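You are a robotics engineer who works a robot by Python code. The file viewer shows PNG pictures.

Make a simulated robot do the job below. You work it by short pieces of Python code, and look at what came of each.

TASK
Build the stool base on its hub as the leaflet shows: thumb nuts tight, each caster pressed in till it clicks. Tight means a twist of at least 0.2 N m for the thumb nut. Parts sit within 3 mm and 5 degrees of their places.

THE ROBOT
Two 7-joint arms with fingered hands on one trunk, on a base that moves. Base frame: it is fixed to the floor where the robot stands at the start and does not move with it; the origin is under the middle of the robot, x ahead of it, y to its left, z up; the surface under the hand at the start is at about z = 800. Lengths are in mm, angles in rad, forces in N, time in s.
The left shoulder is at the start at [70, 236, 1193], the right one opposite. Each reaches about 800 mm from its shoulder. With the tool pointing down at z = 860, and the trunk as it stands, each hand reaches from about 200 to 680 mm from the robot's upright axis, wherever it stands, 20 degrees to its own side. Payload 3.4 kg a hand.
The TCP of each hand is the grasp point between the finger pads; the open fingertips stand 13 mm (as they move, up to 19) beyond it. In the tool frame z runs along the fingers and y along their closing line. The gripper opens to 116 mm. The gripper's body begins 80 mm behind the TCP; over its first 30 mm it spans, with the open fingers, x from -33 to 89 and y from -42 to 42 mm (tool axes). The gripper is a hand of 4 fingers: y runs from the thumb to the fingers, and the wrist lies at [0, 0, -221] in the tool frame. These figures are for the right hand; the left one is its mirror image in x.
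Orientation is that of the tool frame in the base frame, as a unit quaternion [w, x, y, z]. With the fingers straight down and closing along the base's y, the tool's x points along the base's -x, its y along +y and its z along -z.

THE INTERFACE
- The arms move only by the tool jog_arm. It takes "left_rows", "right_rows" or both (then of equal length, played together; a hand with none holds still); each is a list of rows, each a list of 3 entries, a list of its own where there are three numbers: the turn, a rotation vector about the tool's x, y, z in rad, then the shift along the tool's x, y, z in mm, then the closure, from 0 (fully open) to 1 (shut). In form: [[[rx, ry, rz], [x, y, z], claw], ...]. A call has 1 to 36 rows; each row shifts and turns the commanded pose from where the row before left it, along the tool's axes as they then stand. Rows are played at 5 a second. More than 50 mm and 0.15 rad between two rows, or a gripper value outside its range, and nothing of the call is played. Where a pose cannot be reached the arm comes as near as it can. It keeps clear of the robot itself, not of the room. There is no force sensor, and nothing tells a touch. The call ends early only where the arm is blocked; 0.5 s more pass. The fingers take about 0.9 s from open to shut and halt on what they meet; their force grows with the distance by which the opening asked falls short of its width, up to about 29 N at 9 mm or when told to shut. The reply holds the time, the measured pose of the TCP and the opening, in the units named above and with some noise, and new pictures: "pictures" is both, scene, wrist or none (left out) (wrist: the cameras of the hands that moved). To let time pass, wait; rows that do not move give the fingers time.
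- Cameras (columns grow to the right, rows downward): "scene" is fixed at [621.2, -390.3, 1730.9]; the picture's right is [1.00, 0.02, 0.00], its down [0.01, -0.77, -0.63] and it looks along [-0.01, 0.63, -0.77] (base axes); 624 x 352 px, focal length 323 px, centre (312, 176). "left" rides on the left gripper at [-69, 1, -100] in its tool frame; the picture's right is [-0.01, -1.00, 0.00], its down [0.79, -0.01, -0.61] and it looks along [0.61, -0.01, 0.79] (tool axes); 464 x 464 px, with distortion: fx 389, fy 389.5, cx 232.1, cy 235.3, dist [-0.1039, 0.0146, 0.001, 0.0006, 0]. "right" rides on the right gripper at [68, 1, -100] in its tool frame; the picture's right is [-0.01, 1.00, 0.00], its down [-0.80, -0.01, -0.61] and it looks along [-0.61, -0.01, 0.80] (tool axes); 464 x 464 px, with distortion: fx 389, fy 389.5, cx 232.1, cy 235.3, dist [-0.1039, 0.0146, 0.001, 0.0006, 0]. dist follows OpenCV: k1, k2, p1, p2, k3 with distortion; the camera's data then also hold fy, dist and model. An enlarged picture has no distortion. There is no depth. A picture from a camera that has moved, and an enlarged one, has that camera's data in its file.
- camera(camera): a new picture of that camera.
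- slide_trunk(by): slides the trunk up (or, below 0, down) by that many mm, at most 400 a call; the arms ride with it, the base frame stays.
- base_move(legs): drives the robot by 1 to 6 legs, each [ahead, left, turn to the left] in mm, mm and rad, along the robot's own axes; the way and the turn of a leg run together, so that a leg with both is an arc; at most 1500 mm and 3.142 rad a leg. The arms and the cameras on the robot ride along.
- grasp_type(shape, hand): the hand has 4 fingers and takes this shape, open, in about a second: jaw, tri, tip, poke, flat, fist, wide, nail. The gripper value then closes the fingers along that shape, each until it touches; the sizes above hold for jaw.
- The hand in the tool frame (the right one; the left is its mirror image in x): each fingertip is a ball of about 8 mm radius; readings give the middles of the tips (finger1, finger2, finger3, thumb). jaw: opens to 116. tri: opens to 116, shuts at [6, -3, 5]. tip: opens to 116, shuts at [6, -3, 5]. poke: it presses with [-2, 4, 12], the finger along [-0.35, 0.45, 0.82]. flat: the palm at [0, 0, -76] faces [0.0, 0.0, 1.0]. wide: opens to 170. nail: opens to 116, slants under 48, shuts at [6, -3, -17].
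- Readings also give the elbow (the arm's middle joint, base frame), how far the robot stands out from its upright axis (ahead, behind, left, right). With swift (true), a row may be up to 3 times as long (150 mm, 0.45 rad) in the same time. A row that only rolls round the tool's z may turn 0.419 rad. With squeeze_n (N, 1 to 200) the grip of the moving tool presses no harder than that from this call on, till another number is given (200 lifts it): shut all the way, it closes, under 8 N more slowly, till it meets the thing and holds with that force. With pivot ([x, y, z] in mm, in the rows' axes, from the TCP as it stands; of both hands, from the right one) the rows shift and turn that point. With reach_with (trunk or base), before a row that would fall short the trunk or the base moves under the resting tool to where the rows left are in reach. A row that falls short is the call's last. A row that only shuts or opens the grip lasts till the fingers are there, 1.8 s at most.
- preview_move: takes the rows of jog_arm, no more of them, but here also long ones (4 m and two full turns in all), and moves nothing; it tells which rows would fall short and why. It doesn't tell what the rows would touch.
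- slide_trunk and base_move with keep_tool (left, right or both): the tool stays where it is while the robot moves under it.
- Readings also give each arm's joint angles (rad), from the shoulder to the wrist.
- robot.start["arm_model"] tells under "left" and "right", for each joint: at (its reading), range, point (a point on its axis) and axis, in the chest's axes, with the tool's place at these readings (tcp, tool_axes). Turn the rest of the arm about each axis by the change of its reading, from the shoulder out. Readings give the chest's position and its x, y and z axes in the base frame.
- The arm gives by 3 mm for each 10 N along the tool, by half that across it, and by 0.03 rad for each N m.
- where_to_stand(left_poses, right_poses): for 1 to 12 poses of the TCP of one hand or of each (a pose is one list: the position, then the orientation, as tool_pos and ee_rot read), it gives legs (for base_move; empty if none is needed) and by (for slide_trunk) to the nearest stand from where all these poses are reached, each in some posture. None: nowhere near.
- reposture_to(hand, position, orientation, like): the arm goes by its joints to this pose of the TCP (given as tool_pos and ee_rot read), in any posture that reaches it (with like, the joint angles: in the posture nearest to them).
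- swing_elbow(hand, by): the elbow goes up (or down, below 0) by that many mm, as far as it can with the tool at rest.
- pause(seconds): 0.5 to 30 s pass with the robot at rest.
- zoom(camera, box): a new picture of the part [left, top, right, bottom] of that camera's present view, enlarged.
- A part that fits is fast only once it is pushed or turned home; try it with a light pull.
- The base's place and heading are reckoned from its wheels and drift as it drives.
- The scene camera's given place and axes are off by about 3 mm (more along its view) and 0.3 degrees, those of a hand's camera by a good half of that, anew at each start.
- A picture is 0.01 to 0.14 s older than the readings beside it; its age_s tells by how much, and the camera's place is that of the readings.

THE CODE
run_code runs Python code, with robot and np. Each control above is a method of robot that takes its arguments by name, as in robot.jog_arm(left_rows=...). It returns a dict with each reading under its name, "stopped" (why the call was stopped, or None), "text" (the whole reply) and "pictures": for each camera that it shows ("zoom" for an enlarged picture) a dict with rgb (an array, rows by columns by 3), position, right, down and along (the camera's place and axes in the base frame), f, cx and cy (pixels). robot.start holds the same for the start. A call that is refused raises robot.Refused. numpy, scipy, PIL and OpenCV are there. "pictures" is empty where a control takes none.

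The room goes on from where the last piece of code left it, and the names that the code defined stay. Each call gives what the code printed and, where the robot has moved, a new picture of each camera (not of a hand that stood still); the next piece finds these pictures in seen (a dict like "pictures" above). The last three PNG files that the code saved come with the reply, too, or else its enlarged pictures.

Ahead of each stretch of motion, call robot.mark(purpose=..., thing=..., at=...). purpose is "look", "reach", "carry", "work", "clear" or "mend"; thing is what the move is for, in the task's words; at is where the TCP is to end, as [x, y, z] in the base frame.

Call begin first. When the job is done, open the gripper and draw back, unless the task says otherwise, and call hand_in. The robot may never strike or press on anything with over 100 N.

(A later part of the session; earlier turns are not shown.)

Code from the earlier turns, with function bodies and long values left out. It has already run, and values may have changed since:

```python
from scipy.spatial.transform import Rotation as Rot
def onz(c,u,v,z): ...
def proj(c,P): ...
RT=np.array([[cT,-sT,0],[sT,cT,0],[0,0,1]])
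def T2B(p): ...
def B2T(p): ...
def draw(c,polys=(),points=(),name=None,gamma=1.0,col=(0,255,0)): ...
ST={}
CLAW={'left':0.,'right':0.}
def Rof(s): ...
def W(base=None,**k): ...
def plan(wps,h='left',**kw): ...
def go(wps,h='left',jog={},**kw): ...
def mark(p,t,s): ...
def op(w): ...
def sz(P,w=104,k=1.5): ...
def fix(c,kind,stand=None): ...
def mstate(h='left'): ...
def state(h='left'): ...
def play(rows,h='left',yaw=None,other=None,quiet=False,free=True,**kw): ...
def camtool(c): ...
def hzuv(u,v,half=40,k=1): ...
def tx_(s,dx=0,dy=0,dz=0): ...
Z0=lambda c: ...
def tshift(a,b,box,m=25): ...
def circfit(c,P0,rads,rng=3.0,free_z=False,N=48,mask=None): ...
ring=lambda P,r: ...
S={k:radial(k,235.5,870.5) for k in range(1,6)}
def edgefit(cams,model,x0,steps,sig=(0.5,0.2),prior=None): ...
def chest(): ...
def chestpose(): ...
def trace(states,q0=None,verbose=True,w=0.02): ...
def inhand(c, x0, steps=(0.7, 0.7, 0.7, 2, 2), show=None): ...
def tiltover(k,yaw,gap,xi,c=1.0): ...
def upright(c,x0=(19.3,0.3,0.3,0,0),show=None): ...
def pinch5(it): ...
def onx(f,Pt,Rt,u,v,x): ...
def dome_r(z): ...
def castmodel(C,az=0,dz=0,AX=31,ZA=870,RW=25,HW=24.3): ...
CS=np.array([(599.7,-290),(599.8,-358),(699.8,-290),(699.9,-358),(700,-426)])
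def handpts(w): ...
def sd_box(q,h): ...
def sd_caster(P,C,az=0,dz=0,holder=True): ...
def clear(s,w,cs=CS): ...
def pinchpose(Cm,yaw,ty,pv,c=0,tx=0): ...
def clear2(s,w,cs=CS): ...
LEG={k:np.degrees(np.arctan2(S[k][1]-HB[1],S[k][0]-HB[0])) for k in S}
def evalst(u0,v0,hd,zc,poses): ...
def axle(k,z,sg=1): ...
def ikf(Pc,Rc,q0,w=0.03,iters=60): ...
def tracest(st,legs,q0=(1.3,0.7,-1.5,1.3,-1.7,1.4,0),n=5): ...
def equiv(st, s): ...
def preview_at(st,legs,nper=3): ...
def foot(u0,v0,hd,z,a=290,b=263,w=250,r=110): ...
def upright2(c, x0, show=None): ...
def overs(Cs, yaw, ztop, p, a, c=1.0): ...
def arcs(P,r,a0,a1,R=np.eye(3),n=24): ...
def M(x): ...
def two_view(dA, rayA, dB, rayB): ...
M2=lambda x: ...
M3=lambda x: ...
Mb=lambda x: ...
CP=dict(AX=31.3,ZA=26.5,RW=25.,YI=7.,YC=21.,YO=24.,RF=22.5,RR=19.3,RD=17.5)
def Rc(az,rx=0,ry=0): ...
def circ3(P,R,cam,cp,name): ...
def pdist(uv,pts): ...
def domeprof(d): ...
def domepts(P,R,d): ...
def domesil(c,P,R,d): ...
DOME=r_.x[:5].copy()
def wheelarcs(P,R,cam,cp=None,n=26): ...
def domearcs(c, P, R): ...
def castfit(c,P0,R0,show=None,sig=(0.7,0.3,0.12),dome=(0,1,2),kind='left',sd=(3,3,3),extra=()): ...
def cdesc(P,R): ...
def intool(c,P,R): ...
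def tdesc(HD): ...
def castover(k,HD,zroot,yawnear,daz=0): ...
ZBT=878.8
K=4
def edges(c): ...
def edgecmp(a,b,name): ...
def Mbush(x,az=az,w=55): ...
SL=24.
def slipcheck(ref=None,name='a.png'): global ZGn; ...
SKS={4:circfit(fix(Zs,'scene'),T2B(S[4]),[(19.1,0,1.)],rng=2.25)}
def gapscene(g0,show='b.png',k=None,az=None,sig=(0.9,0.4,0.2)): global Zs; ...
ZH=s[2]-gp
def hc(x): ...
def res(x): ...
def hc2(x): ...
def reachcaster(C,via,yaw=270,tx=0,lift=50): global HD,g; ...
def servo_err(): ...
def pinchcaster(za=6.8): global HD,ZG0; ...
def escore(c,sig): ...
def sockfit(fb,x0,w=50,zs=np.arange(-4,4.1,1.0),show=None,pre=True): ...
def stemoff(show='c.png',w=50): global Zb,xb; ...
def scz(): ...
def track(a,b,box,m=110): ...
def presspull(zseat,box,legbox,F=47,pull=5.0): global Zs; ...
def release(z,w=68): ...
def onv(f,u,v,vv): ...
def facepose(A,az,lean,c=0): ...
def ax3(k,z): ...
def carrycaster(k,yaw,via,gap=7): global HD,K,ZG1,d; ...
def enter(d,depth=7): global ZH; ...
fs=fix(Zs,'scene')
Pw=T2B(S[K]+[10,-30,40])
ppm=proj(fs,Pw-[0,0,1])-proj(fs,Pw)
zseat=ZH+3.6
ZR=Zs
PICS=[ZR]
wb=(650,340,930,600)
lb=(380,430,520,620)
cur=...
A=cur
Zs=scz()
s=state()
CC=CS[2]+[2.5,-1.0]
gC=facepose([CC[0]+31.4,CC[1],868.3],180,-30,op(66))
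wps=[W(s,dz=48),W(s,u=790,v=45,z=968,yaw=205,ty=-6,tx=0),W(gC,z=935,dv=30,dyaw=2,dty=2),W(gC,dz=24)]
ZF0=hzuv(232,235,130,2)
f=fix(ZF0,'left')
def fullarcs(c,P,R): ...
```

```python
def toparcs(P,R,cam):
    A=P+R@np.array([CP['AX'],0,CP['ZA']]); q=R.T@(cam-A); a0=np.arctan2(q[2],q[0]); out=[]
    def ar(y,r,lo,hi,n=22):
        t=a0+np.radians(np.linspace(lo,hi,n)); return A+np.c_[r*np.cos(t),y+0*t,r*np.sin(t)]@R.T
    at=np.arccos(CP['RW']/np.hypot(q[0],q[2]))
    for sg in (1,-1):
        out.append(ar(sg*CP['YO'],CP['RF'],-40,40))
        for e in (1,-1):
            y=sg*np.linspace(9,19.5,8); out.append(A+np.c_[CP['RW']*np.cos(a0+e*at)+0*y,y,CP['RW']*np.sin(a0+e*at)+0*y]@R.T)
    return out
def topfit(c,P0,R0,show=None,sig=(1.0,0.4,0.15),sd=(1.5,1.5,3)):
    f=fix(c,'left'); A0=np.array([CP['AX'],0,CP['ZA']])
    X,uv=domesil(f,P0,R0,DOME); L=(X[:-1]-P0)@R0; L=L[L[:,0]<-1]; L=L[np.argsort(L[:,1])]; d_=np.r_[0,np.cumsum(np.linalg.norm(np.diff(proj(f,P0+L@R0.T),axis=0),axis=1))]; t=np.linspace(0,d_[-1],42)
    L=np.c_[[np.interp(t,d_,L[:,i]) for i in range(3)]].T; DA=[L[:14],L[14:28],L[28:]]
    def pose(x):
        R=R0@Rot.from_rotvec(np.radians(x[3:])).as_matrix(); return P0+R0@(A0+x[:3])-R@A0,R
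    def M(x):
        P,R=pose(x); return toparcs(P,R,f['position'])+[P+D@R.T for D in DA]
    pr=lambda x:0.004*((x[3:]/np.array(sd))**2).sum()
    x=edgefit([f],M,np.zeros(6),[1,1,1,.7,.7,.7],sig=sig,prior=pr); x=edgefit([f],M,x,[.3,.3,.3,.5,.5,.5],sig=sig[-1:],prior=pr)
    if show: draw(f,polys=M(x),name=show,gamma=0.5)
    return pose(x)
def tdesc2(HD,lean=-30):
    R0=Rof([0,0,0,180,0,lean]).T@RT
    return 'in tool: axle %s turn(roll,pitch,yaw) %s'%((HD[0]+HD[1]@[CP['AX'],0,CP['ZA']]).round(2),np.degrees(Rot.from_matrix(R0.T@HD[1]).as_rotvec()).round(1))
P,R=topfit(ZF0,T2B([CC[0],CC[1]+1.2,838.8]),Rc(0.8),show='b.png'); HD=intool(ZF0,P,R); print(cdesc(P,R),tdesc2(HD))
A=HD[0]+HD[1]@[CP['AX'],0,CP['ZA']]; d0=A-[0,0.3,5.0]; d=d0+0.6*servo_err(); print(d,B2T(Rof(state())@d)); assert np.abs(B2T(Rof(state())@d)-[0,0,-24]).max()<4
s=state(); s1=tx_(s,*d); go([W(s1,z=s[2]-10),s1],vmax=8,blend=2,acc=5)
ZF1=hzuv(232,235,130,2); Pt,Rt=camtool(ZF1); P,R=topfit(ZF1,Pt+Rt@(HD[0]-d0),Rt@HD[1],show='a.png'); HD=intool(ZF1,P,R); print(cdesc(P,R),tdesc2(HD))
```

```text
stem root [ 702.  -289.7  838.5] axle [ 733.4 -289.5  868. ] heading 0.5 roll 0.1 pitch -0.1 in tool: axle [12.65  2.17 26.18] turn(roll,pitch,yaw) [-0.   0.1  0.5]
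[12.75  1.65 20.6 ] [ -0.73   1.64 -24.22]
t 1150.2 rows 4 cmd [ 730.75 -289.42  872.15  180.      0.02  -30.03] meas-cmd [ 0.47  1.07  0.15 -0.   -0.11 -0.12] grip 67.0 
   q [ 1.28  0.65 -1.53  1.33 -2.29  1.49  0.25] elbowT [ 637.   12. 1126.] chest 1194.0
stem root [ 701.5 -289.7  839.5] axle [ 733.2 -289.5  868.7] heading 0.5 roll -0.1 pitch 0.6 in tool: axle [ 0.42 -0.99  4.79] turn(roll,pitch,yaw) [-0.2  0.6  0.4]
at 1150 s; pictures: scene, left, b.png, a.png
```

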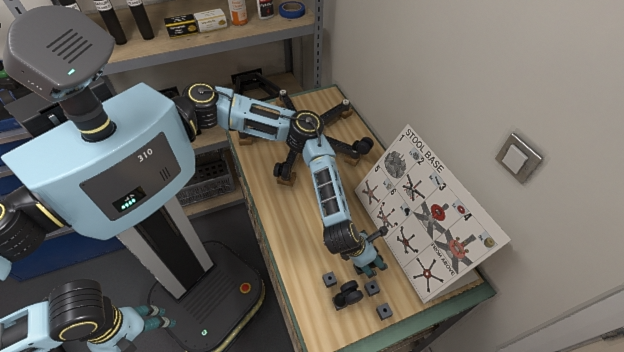

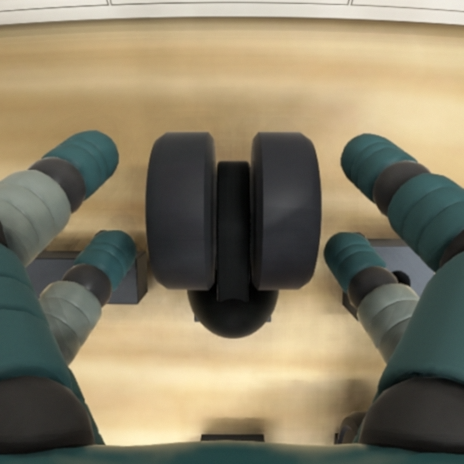

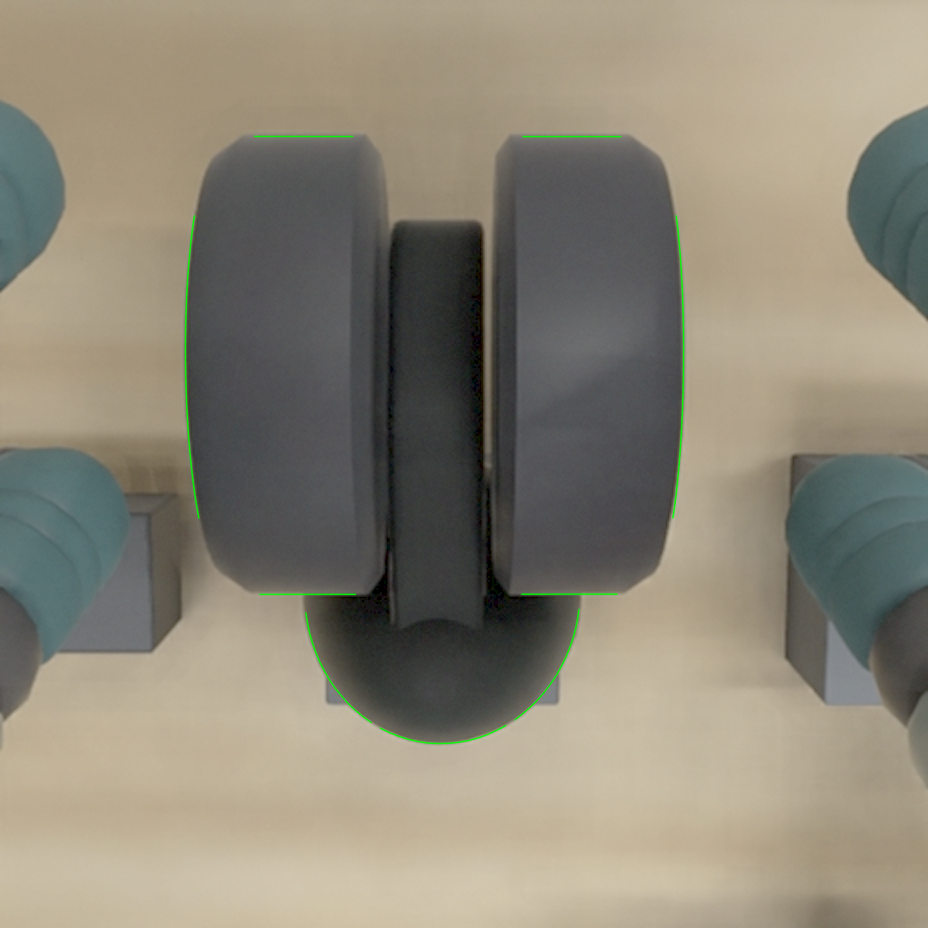

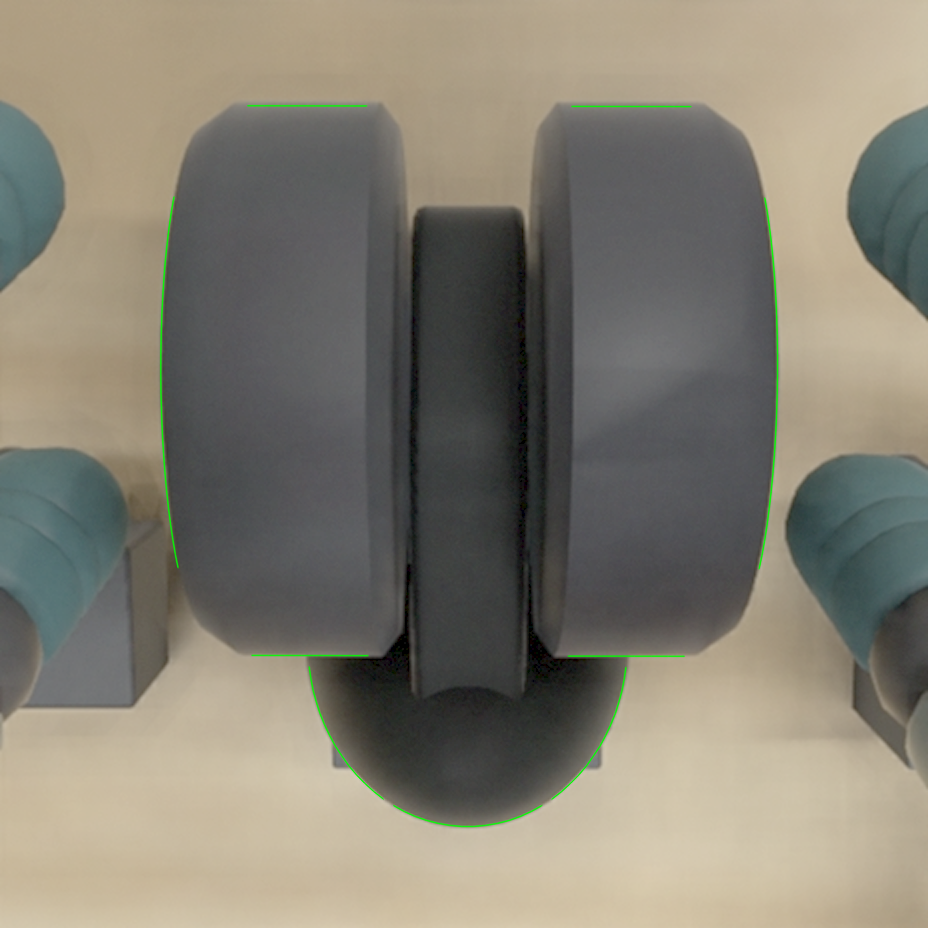

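```python
play([[[0,0,0],[0.3,-1.0,0],CLAW['left']],Z0(op(30))],squeeze_n=16,quiet=True); print(ST['left_fingertips'])
ZF2=hzuv(232,235,130,2); Pt,Rt=camtool(ZF2); P,R=topfit(ZF2,Pt+Rt@(HD[0]-[0.3,-1,0]),Rt@HD[1],show='a.png'); HD=intool(ZF2,P,R); print(cdesc(P,R),tdesc2(HD))
cs=sz(T2B([720,-290,870]),w=55,k=2); draw(cs,name='b.png',gamma=0.6)
for k in (1,5): SKS[k]=circfit(fix(sz(T2B(S[k]),k=2,w=45),'scene'),T2B(S[k]),[(19.1,0,1.)],rng=2.25); print(B2T(SKS[k]))
K=1; Z1=scz(); draw(fix(Z1,'scene'),polys=[ring(SKS[1],19.1),ring(SKS[1]+[0,0,8.2],12.5)],name='c.png',gamma=0.6)
```

```text
[[-19.3, 29.7, 4.4], [19.1, 29.2, 4.7], [19.7, -28.6, 4.6], [-17.9, -28.8, 3.4]]
stem root [ 700.4 -289.7  838.9] axle [ 731.8 -289.3  868.4] heading 0.6 roll -0.3 pitch 0.1 in tool: axle [-1.    0.53  3.52] turn(roll,pitch,yaw) [-0.3  0.1  0.6]
[966.05 368.89 870.5 ]
[741.52 531.35 870.5 ]
at 1151 s; pictures: scene, left, a.png, b.png, c.png
```

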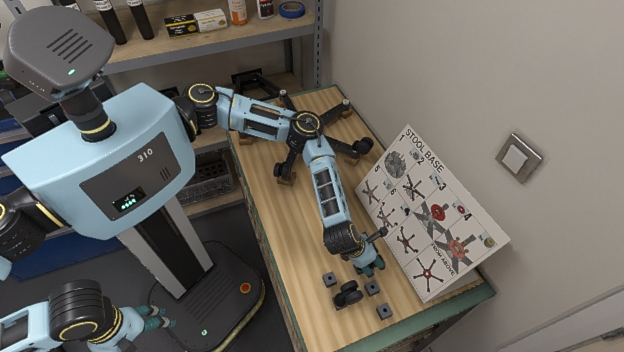

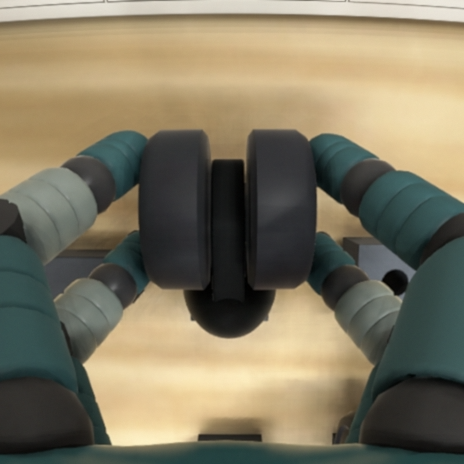

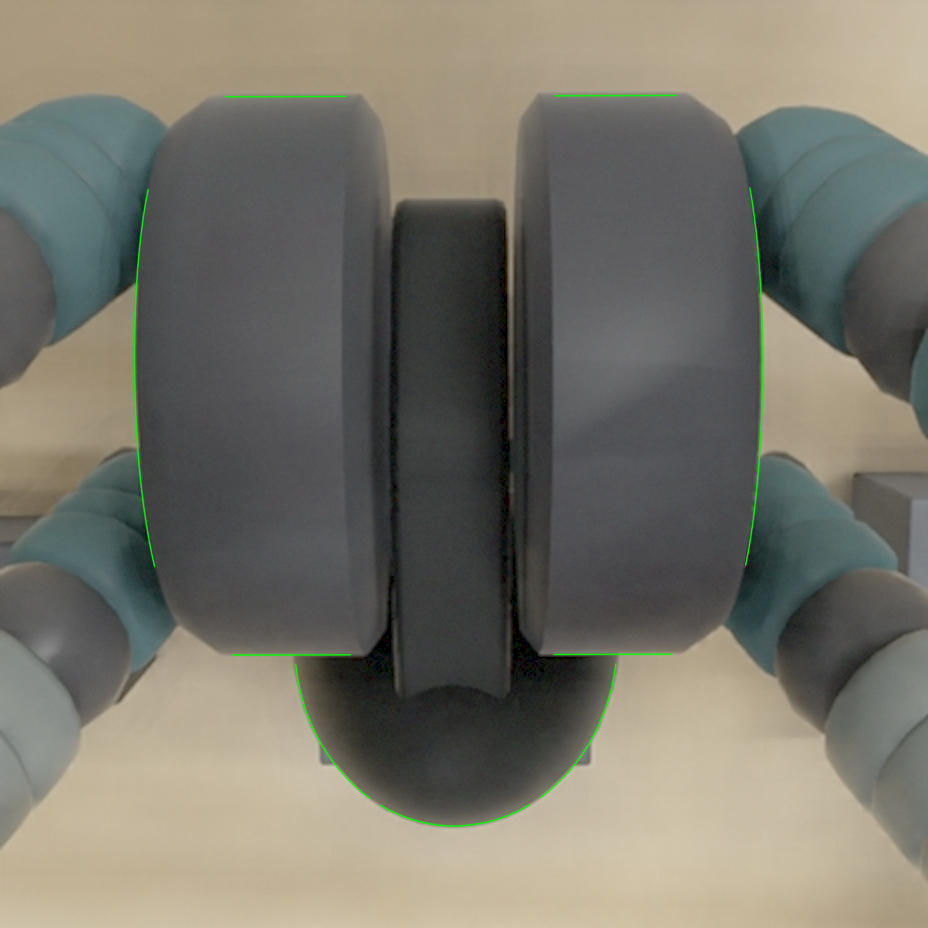

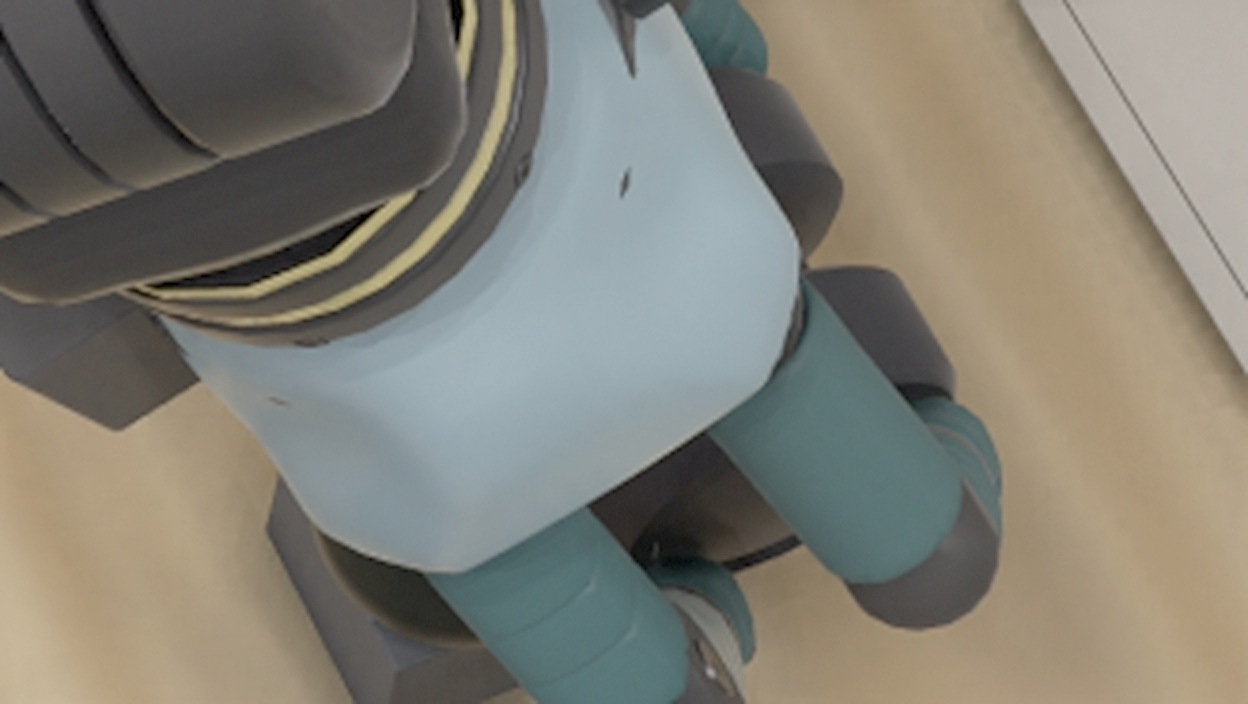

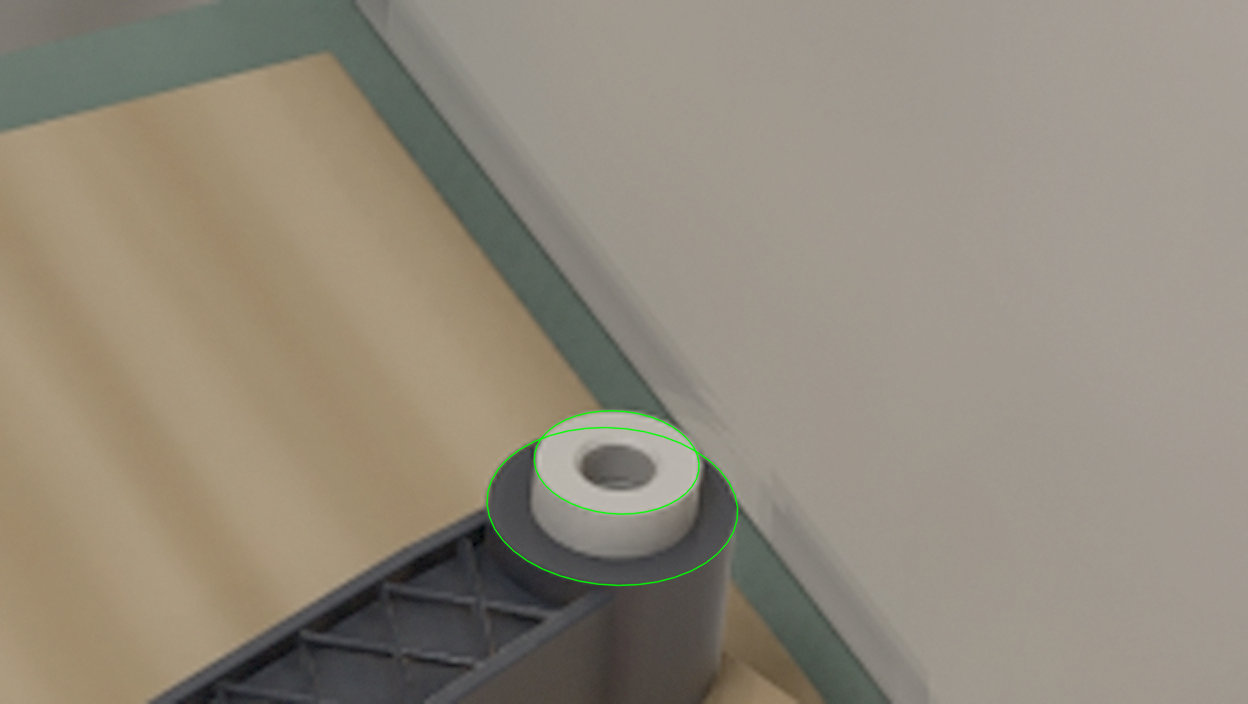

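```python
print(state(), mstate(), HD)
```

```text
[ 730.6  -290.35  871.89  180.02    0.01  -30.05    0.74] [ 730.93 -290.07  871.5   180.13   -0.06  -30.18    0.74] (array([40.97,  0.  , 13.27]), array([[-0.86,  0.01, -0.5 ],
       [ 0.01,  1.  ,  0.01],
       [ 0.5 , -0.  , -0.86]]))
at 1151 s; pictures: none, as the robot has not moved
```

```python
from PIL import Image
c=robot.camera(camera='left')['pictures']['left']; Image.fromarray(c['rgb']).resize((928,928),Image.LANCZOS).save('a.png')
c=robot.camera(camera='scene')['pictures']['scene']; Image.fromarray(c['rgb']).resize((1248,704),Image.LANCZOS).save('b.png')
Image.fromarray(Z1['rgb']).save('c.png')
```

```text
at 1151 s; pictures: a.png, b.png, c.png
```

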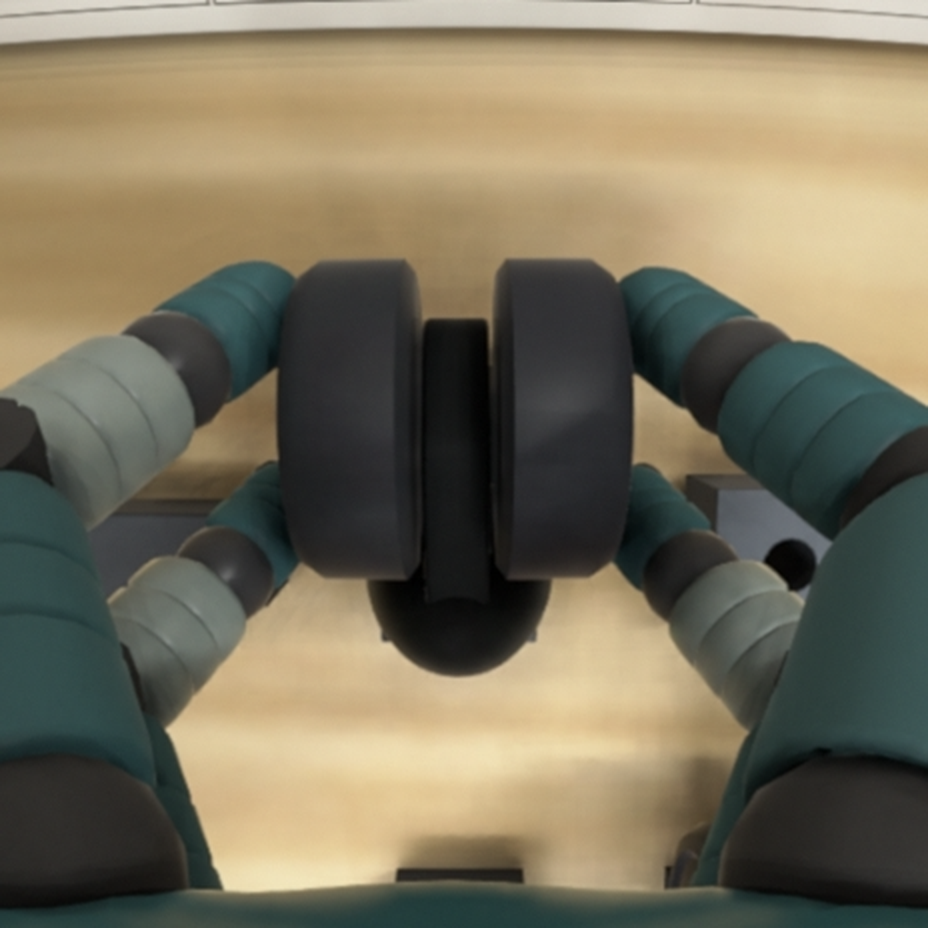

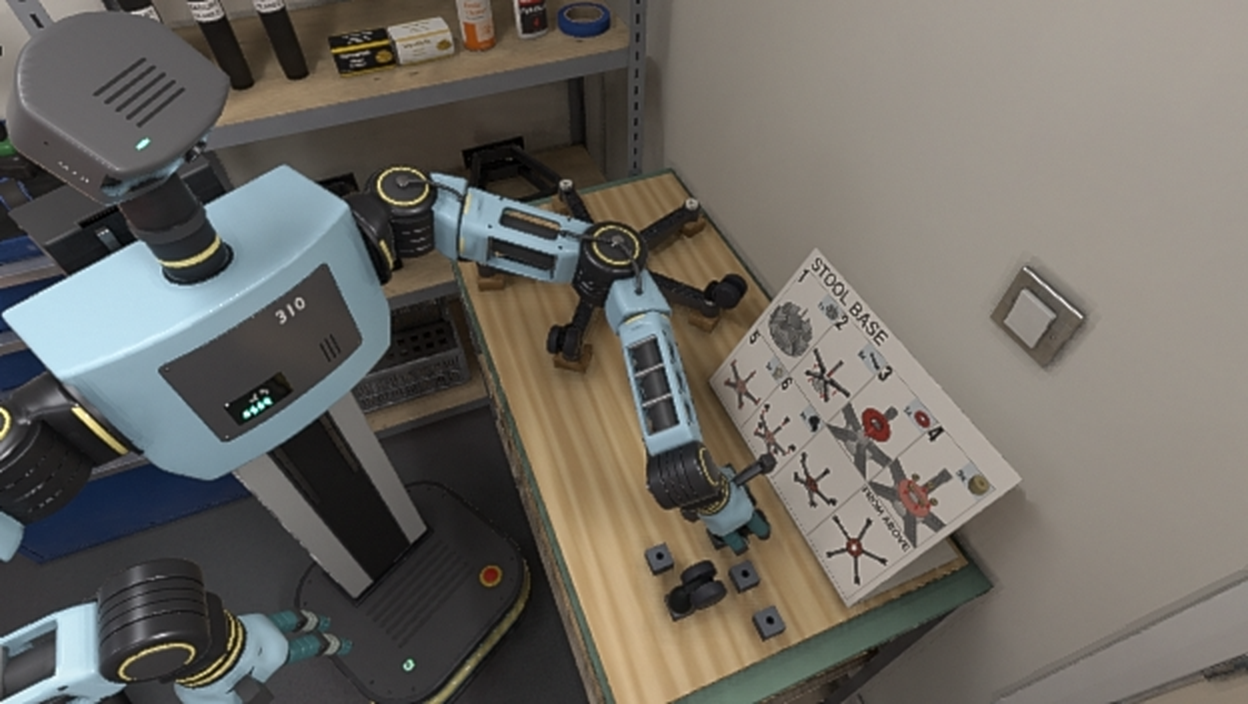

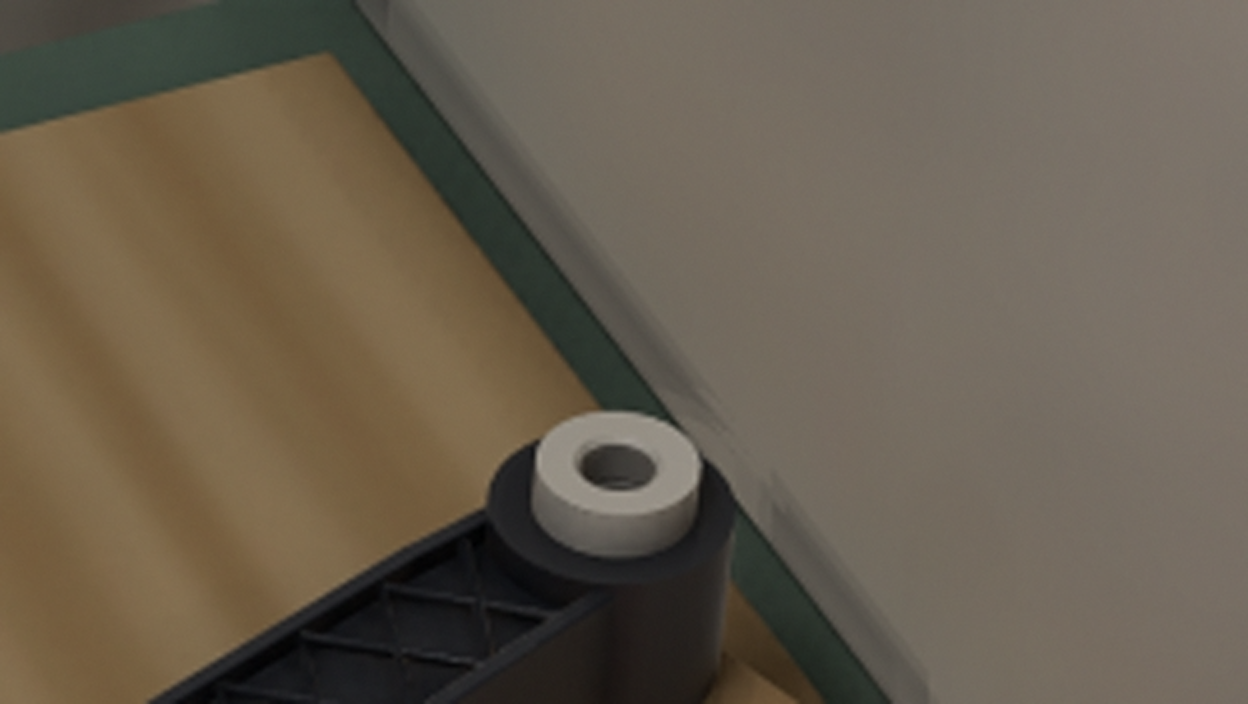

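```python
K=1; s=state(); s1=castover(1,HD,ZBT+SL+7,198); print(s1.round(2))
mark('carry','caster',W(s1,dz=-11))
via=W(s1,u=780,v=70,z=982,yaw=189)
dv=via[:2]-s1[:2]; dv=dv/np.linalg.norm(dv)*18
wps=[W(s,z=965),via,W(s1,dz=15,du=dv[0],dv=dv[1],dyaw=-1),s1]
rows,Q=plan(wps,vmax=40,blend=25,acc=5.5); print(len(rows)); print(np.array(Q)[:,:6].round(1))
print(robot.preview_move(left_rows=rows[:36])['text'][:600])
```

```text
[993.39 378.23 941.84 197.62  -0.34 -30.13   0.74]
27
[[ 730.6 -290.3  871.9  180.     0.   -30.1]
 [ 730.6 -290.3  877.4  180.     0.   -30.1]
 [ 730.6 -290.3  888.4  180.     0.   -30.1]
 [ 730.6 -290.3  904.9  180.     0.   -30.1]
 [ 730.6 -290.3  926.9  180.     0.   -30.1]
 [ 731.  -287.6  953.9  180.1    0.   -30.1]
 [ 734.8 -259.4  966.5  180.8   -0.   -30.1]
 [ 740.1 -221.3  968.3  181.7   -0.1  -30.1]
 [ 745.5 -181.8  970.1  182.7   -0.1  -30.1]
 [ 750.9 -142.2  972.   183.7   -0.1  -30.1]
 [ 756.3 -102.6  973.9  184.7   -0.2  -30.1]
 [ 761.8  -63.1  975.7  185.7   -0.2  -30.1]
 [ 767.2  -23.5  977.6  186.7   -0.2  -30.1]
 [ 772.6   16.   979.5  187.7   -0.3  -30.1]
 [ 778.5   55.5  981.2  188.6   -0.3  -30.1]
 [ 795.    91.6  980.1  189.6   -0.3  -30.1]
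 [ 817.7  124.4  977.3  190.4   -0.3  -30.1]
 [ 840.4  157.2  974.5  191.3   -0.3  -30.1]
 [ 863.1  190.   971.7  192.1   -0.3  -30.1]
 [ 885.8  222.8  968.9  193.    -0.3  -30.1]
 [ 908.5  255.6  966.1  193.8   -0.3  -30.1]
 [ 930.3  287.1  963.4  194.6   -0.3  -30.1]
 [ 949.   314.2  961.1  195.3   -0.3  -30.1]
 [ 964.6  336.7  959.1  195.9   -0.3  -30.1]
 [ 977.1  354.7  956.9  196.4   -0.3  -30.1]
 [ 986.   367.6  952.   196.9   -0.3  -30.1]
 [ 991.   374.8  945.4  197.4   -0.3  -30.1]
 [ 993.4  378.2  941.8  197.6   -0.3  -30.1]]
every row is in reach
left fingertips at the last pose, as now bent (base frame): [[759.0, 771.0, 948.0], [735.0, 749.0, 928.0], [772.0, 705.0, 928.0], [797.0, 725.0, 947.0]]
at 1151 s; pictures: scene
```

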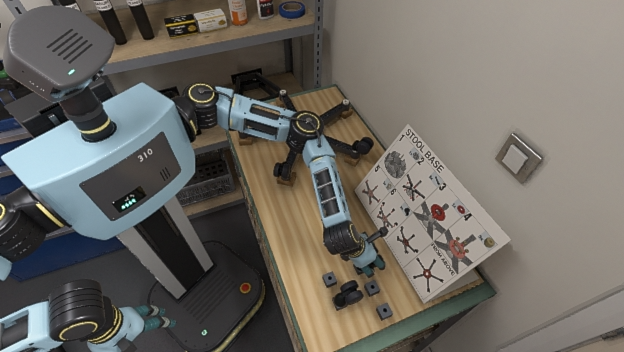

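```python
go(wps,vmax=40,blend=25,acc=5.5)
ZF3=hzuv(232,235,130,2); edgecmp(ZF2,ZF3,'b.png')
Pt,Rt=camtool(ZF3); P,R=topfit(ZF3,Pt+Rt@HD[0],Rt@HD[1],show='a.png'); HDn=intool(ZF3,P,R); print(tdesc2(HD),'\n',tdesc2(HDn)); print(cdesc(P,R))
Zs=scz(); Image.fromarray(Zs['rgb']).save('c.png')
```

```text
t 1157.9 rows 27 cmd [993.38 378.21 942.24 197.63  -0.35 -30.13] meas-cmd [-0.07  0.05  0.56 -0.   -0.15  0.18] grip 43.5 
   q [ 1.5   2.   -1.77  1.06 -1.67  0.89 -1.06] elbowT [ 587.  345. 1196.] chest 1194.4
in tool: axle [-1.    0.53  3.52] turn(roll,pitch,yaw) [-0.3  0.1  0.6] 
 in tool: axle [-0.85  0.52  4.  ] turn(roll,pitch,yaw) [-0.3  0.3  0.4]
stem root [963.8 369.1 910.7] axle [993.9 378.8 939.9] heading 18.0 roll 0.1 pitch 0.4
at 1158 s; pictures: scene, left, b.png, a.png, c.png
```

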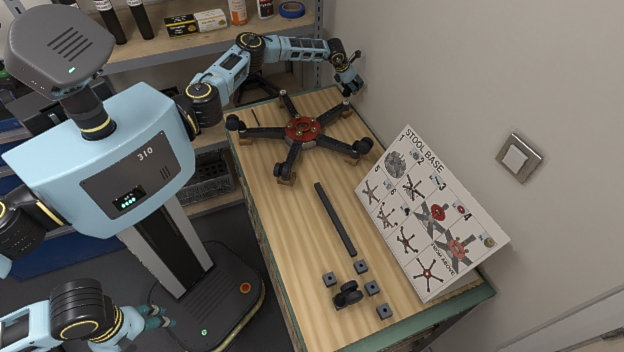

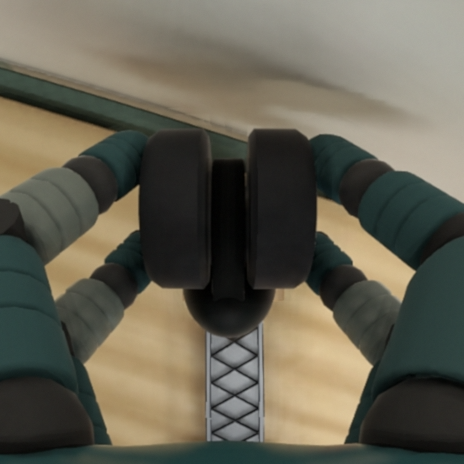

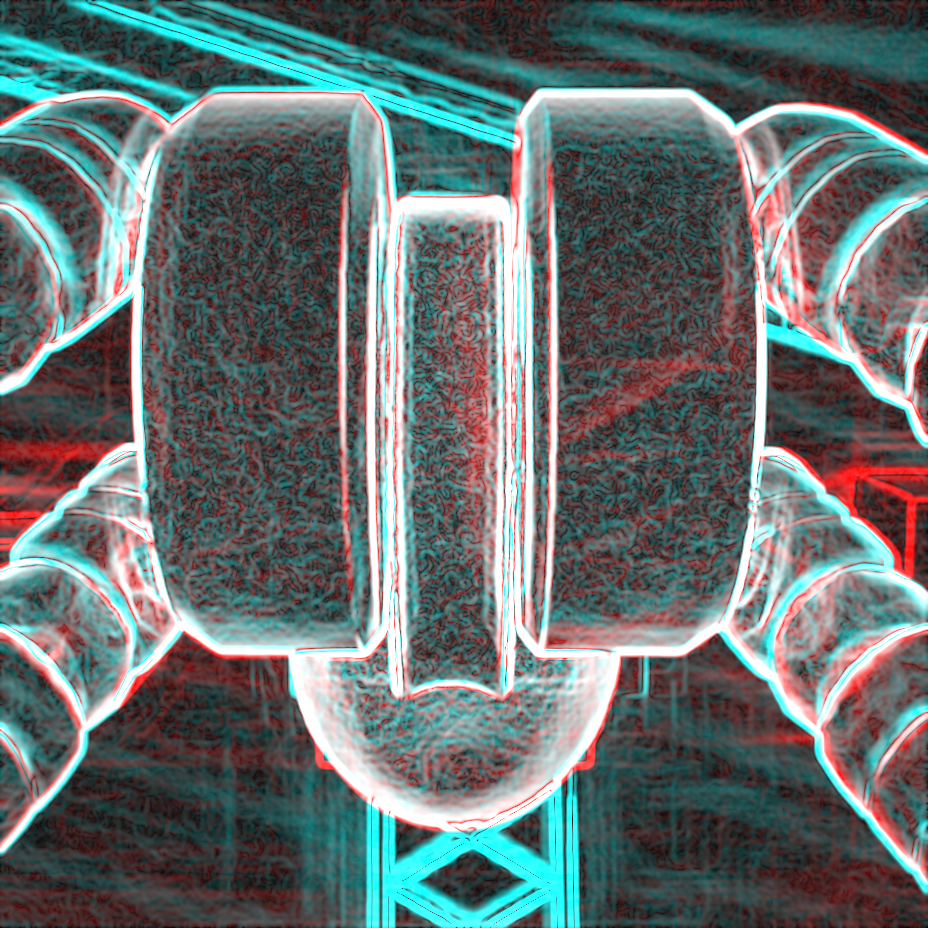

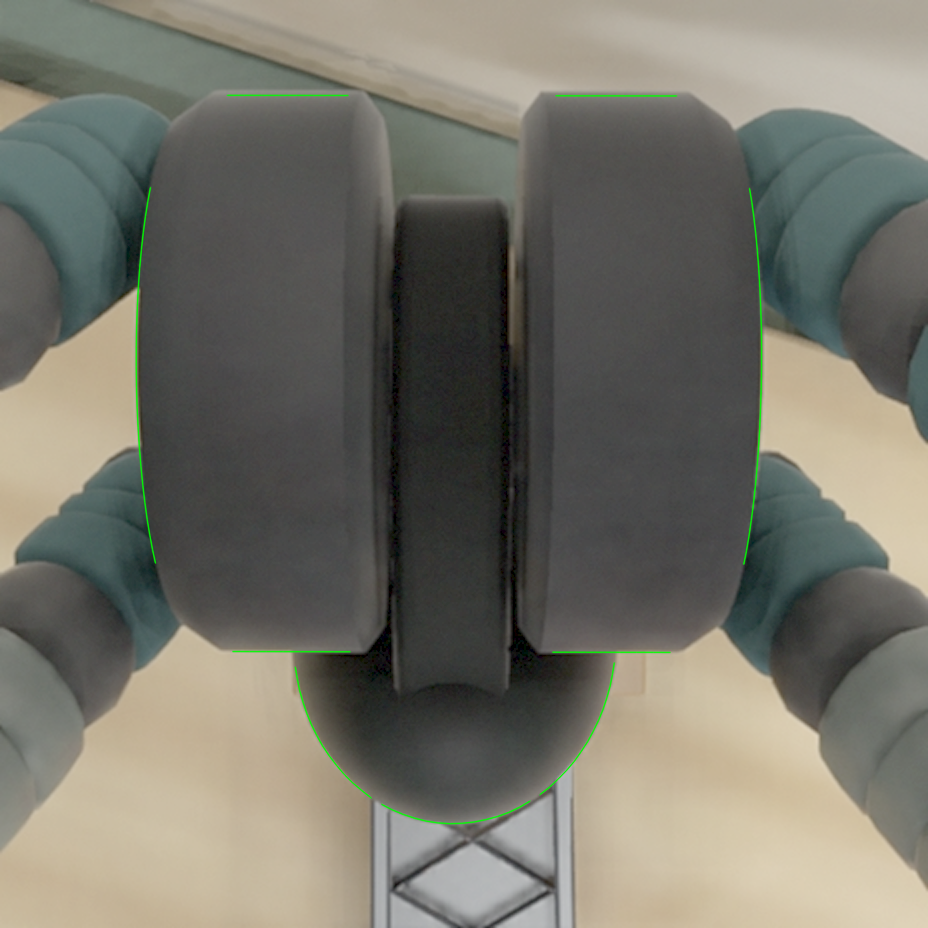

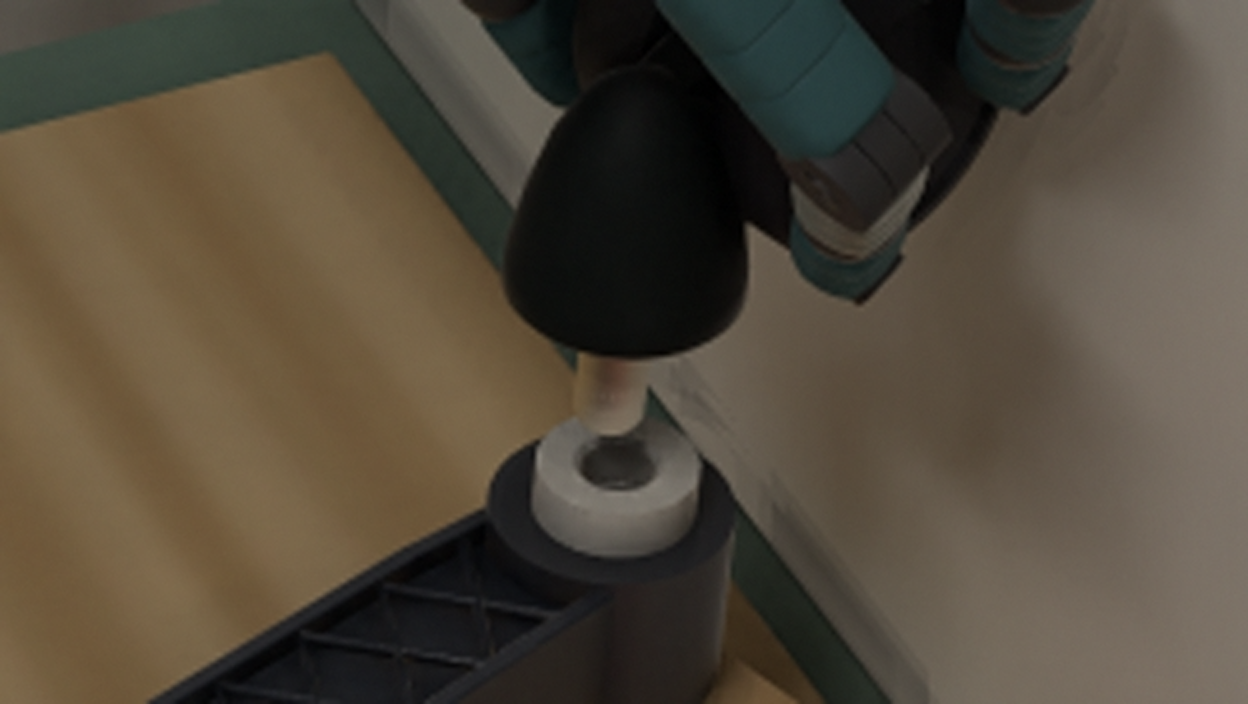

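```python
HD=HDn
print(CP, DOME)
fs=fix(Zs,'scene'); print('cam T',B2T(fs['position']))
zz=sz(T2B(S[1]+[0,0,20]),k=2,w=26); Image.fromarray((255*(zz['rgb']/255.)**0.6).astype(np.uint8)).save('a.png')
zl=hzuv(235,375,70,2); Image.fromarray(zl['rgb']).save('b.png')
```

```text
{'AX': 31.4, 'ZA': 29.5, 'RW': 24.9, 'YI': np.float64(7.533554327532044), 'YC': np.float64(21.054324372227498), 'YO': np.float64(23.33553547098881), 'RF': np.float64(22.95504749670535), 'RR': np.float64(19.90314951400117), 'RD': 17.5, 'RI': 24.9, 'YR': np.float64(23.9681032747645)} [18.41  0.8  37.13  2.26  1.48]
cam T [ 417.98 -602.43 1733.81]
at 1158 s; pictures: a.png, b.png
```

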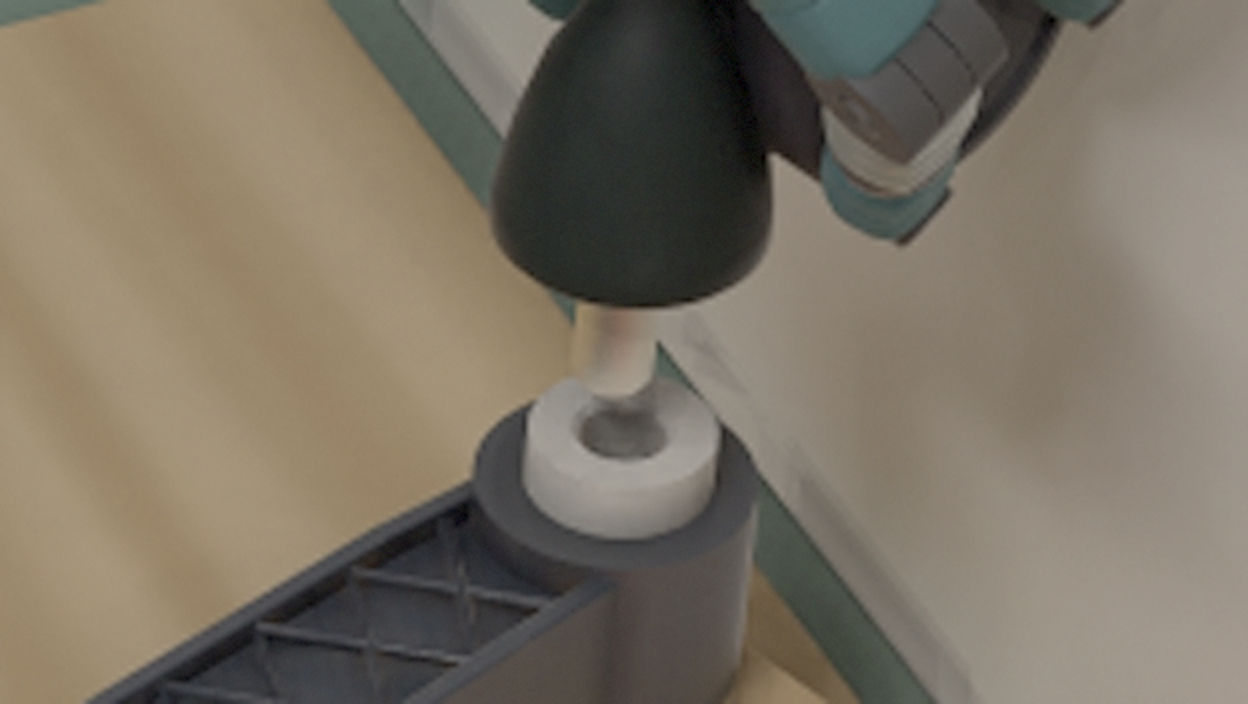

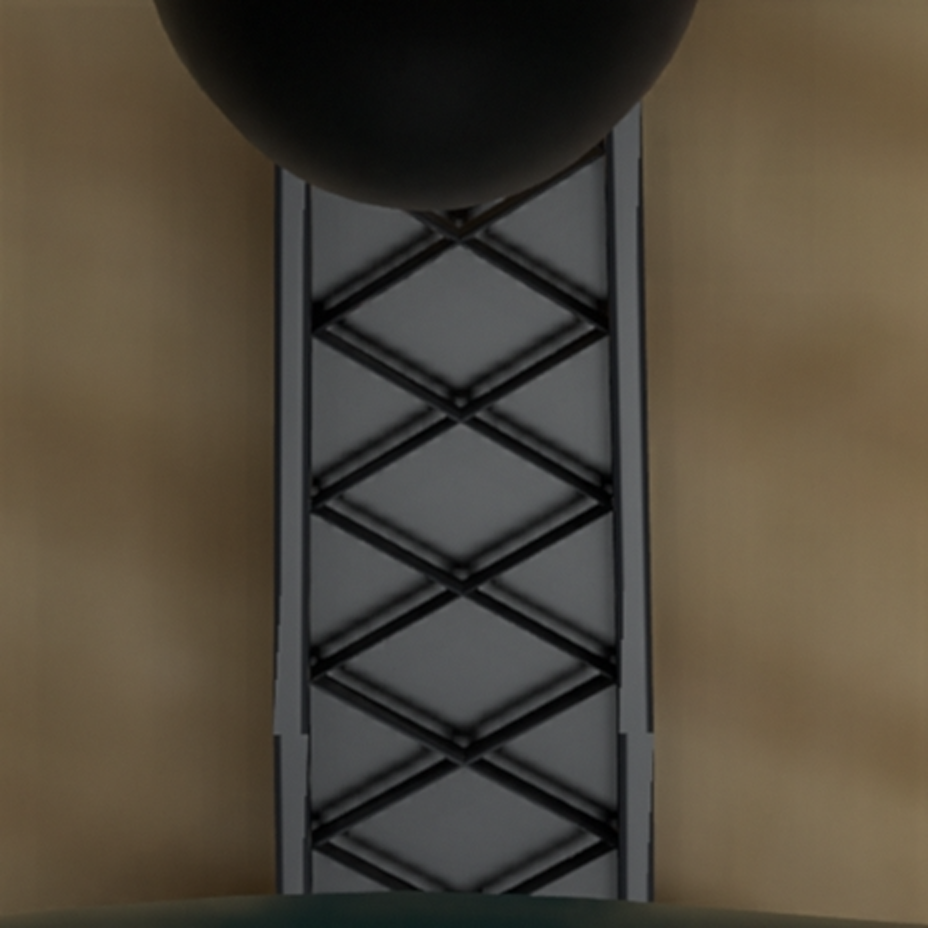

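```python
def legoff(c,pts,z=868):
    f=fix(c,'left'); Pt,Rt=camtool(c); P,R=Pt+Rt@HD[0],Rt@HD[1]; E=B2T(P-SL*R[:,2])
    X=np.array([B2T(onz(f,u,v,z)) for u,v in pts]); a=np.radians(LEG[K]); er=np.array([np.cos(a),np.sin(a)]); et=np.array([-er[1],er[0]])
    r=(X[:,:2]-E[:2])@er; t=(X[:,:2]-E[:2])@et; p=np.polyfit(r,t,1); print('leg points r',r.round(1),'t',t.round(2),'-> tangential offset at the stem %.2f (mean %.2f), slope %.2f deg'%(p[1],t.mean(),np.degrees(p[0])),'stem end',E.round(2)); return p[1],er,et,E
t_,er,et,E=legoff(zl,[(459,237),(461,412),(463,586),(465,758)])
legoff(zl,[((276+640)/2,170),((276+652)/2,730)])
def scenefit(show='a.png'):
    zz=sz(T2B(S[K]+[0,0,20]),k=2,w=30); f=fix(zz,'scene'); az=np.degrees(np.arctan2(*(B2T(f['position'])-S[K])[1::-1]))
    def Mb(x): Pb=T2B([x[0],x[1],ZBT]); return [arcs(Pb-[0,0,8.2],19.1,az-100,az-45),arcs(Pb-[0,0,8.2],19.1,az-20,az+40),arcs(Pb-[0,0,8.1],12.5,az-70,az),arcs(Pb-[0,0,8.1],12.5,az,az+70),arcs(Pb,12.5,az-120,az-80),arcs(Pb,12.5,az+80,az+120)]
    xb=edgefit([f],Mb,B2T(SKS[K])[:2],[.5,.5],sig=(0.5,0.2))
    return zz,f,xb,Mb
zz,f,xb,Mb=scenefit(); print('bushing by scene',xb)
Pt,Rt=camtool(ZF3); P,R=Pt+Rt@HD[0],Rt@HD[1]; DA=domearcs(f,P,R); 
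def Md(x): 
    Pp=P+T2B([x[0],x[1],0]); return [Pp+D@R.T for D in DA]
xd=edgefit([f],Md,[0,0],[1,1],sig=(1.2,0.5,0.2)); Pp=P+T2B([*xd,0]); print('dome shift by scene',xd,'stem end',B2T(Pp-SL*R[:,2]))
vd=f['position']-Pp; sd=np.cross(vd,R[:,2]); sd/=np.linalg.norm(sd)
stem=[np.array([Pp+sg*5.2*sd-R[:,2]*h for h in (12,22)]) for sg in (-1,1)]+[ring(Pp-SL*R[:,2],4),ring(Pp-22*R[:,2],5.2)]
draw(f,polys=Mb(xb)+Md(xd)+stem,name='a.png',gamma=0.55)
dS=np.r_[xb,ZBT]-B2T(Pp-SL*R[:,2]); print('offset by scene',dS,'radial %.2f tangential %.2f'%(dS[:2]@er,dS[:2]@et))
rs=B2T(T2B(S[1])-f['position']); rs/=np.linalg.norm(rs); lat=np.array([rs[1],-rs[0]]); lat/=np.linalg.norm(lat); print('scene ray',rs,'lateral',dS[:2]@lat)
```

```text
leg points r [-42.9 -58.3 -73.9 -89.7] t [-2.1  -2.23 -2.37 -2.51] -> tangential offset at the stem -1.72 (mean -2.30), slope 0.51 deg stem end [963.58 369.11 886.66]
leg points r [-37.1 -87.1] t [-2.03 -2.43] -> tangential offset at the stem -1.73 (mean -2.23), slope 0.46 deg stem end [963.58 369.11 886.66]
bushing by scene [966.11 368.74]
dome shift by scene [1.44 0.94] stem end [965.02 370.04 886.66]
offset by scene [ 1.08 -1.3  -7.86] radial 0.62 tangential -1.57
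scene ray [ 0.39  0.69 -0.61] lateral 1.5800889359193915
at 1158 s; pictures: a.png
```

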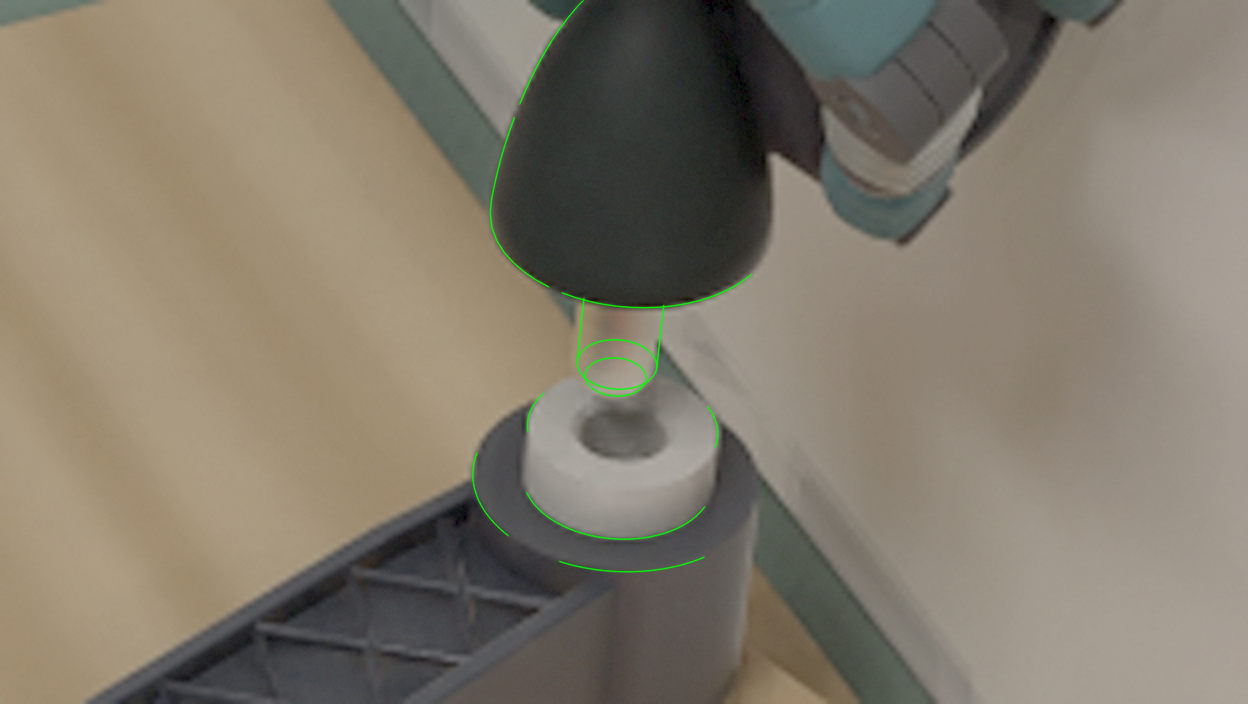

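```python
def slip2(ref,name='a.png'):
    global ZGn
    ZGn=hzuv(232,235,130,2); edgecmp(ref,ZGn,name); g=lambda c:dict(rgb=np.dstack([255*edges(c)]*3)); a,b=g(ref),g(ZGn)
    print('slip px: wheel top',np.round(tshift(a,b,(250,70,680,240),m=60),1),'web/dome',np.round(tshift(a,b,(330,620,580,730),m=60),1),'tips',np.array(ST['left_fingertips']).round(1).tolist())
d=np.array([1.45,-1.35,-7.86]); e_=(mstate()-state())[:3]; s=state(); ZH=s[2]+d[2]-SL+0.5*e_[2]; print(ZH)
mark('work','caster',W(s,z=ZH+2.5))
go([W(s,du=d[0],dv=d[1],dz=-3.5),W(s,du=d[0],dv=d[1],dz=d[2]-7)],vmax=3.5,blend=0.5,acc=3.5,jog=dict(free=False))
slip2(ZF3); Zs=scz(); Image.fromarray((255*(Zs['rgb']/255.)**0.6).astype(np.uint8)).save('c.png'); print('cmd gap',state()[2]-ZH)
```

```text
910.6612446913967
t 1159.2 rows 5 cmd [994.82 376.87 927.42 197.63  -0.35 -30.13] meas-cmd [-1.47  1.48  0.88 -0.09  0.01  0.39] grip 43.5 
   q [ 1.5   1.98 -1.83  1.04 -1.65  0.84 -1.06] elbowT [ 591.  337. 1194.] chest 1194.4
slip px: wheel top [ 0.8 -2.9  0.9] web/dome [ 0.2 -0.1  0.9] tips [[-19.3, 29.7, 4.4], [19.1, 29.2, 4.7], [19.7, -28.6, 4.6], [-17.8, -27.5, 4.6]]
cmd gap 16.75452411003812
at 1159 s; pictures: scene, left, a.png, c.png
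```

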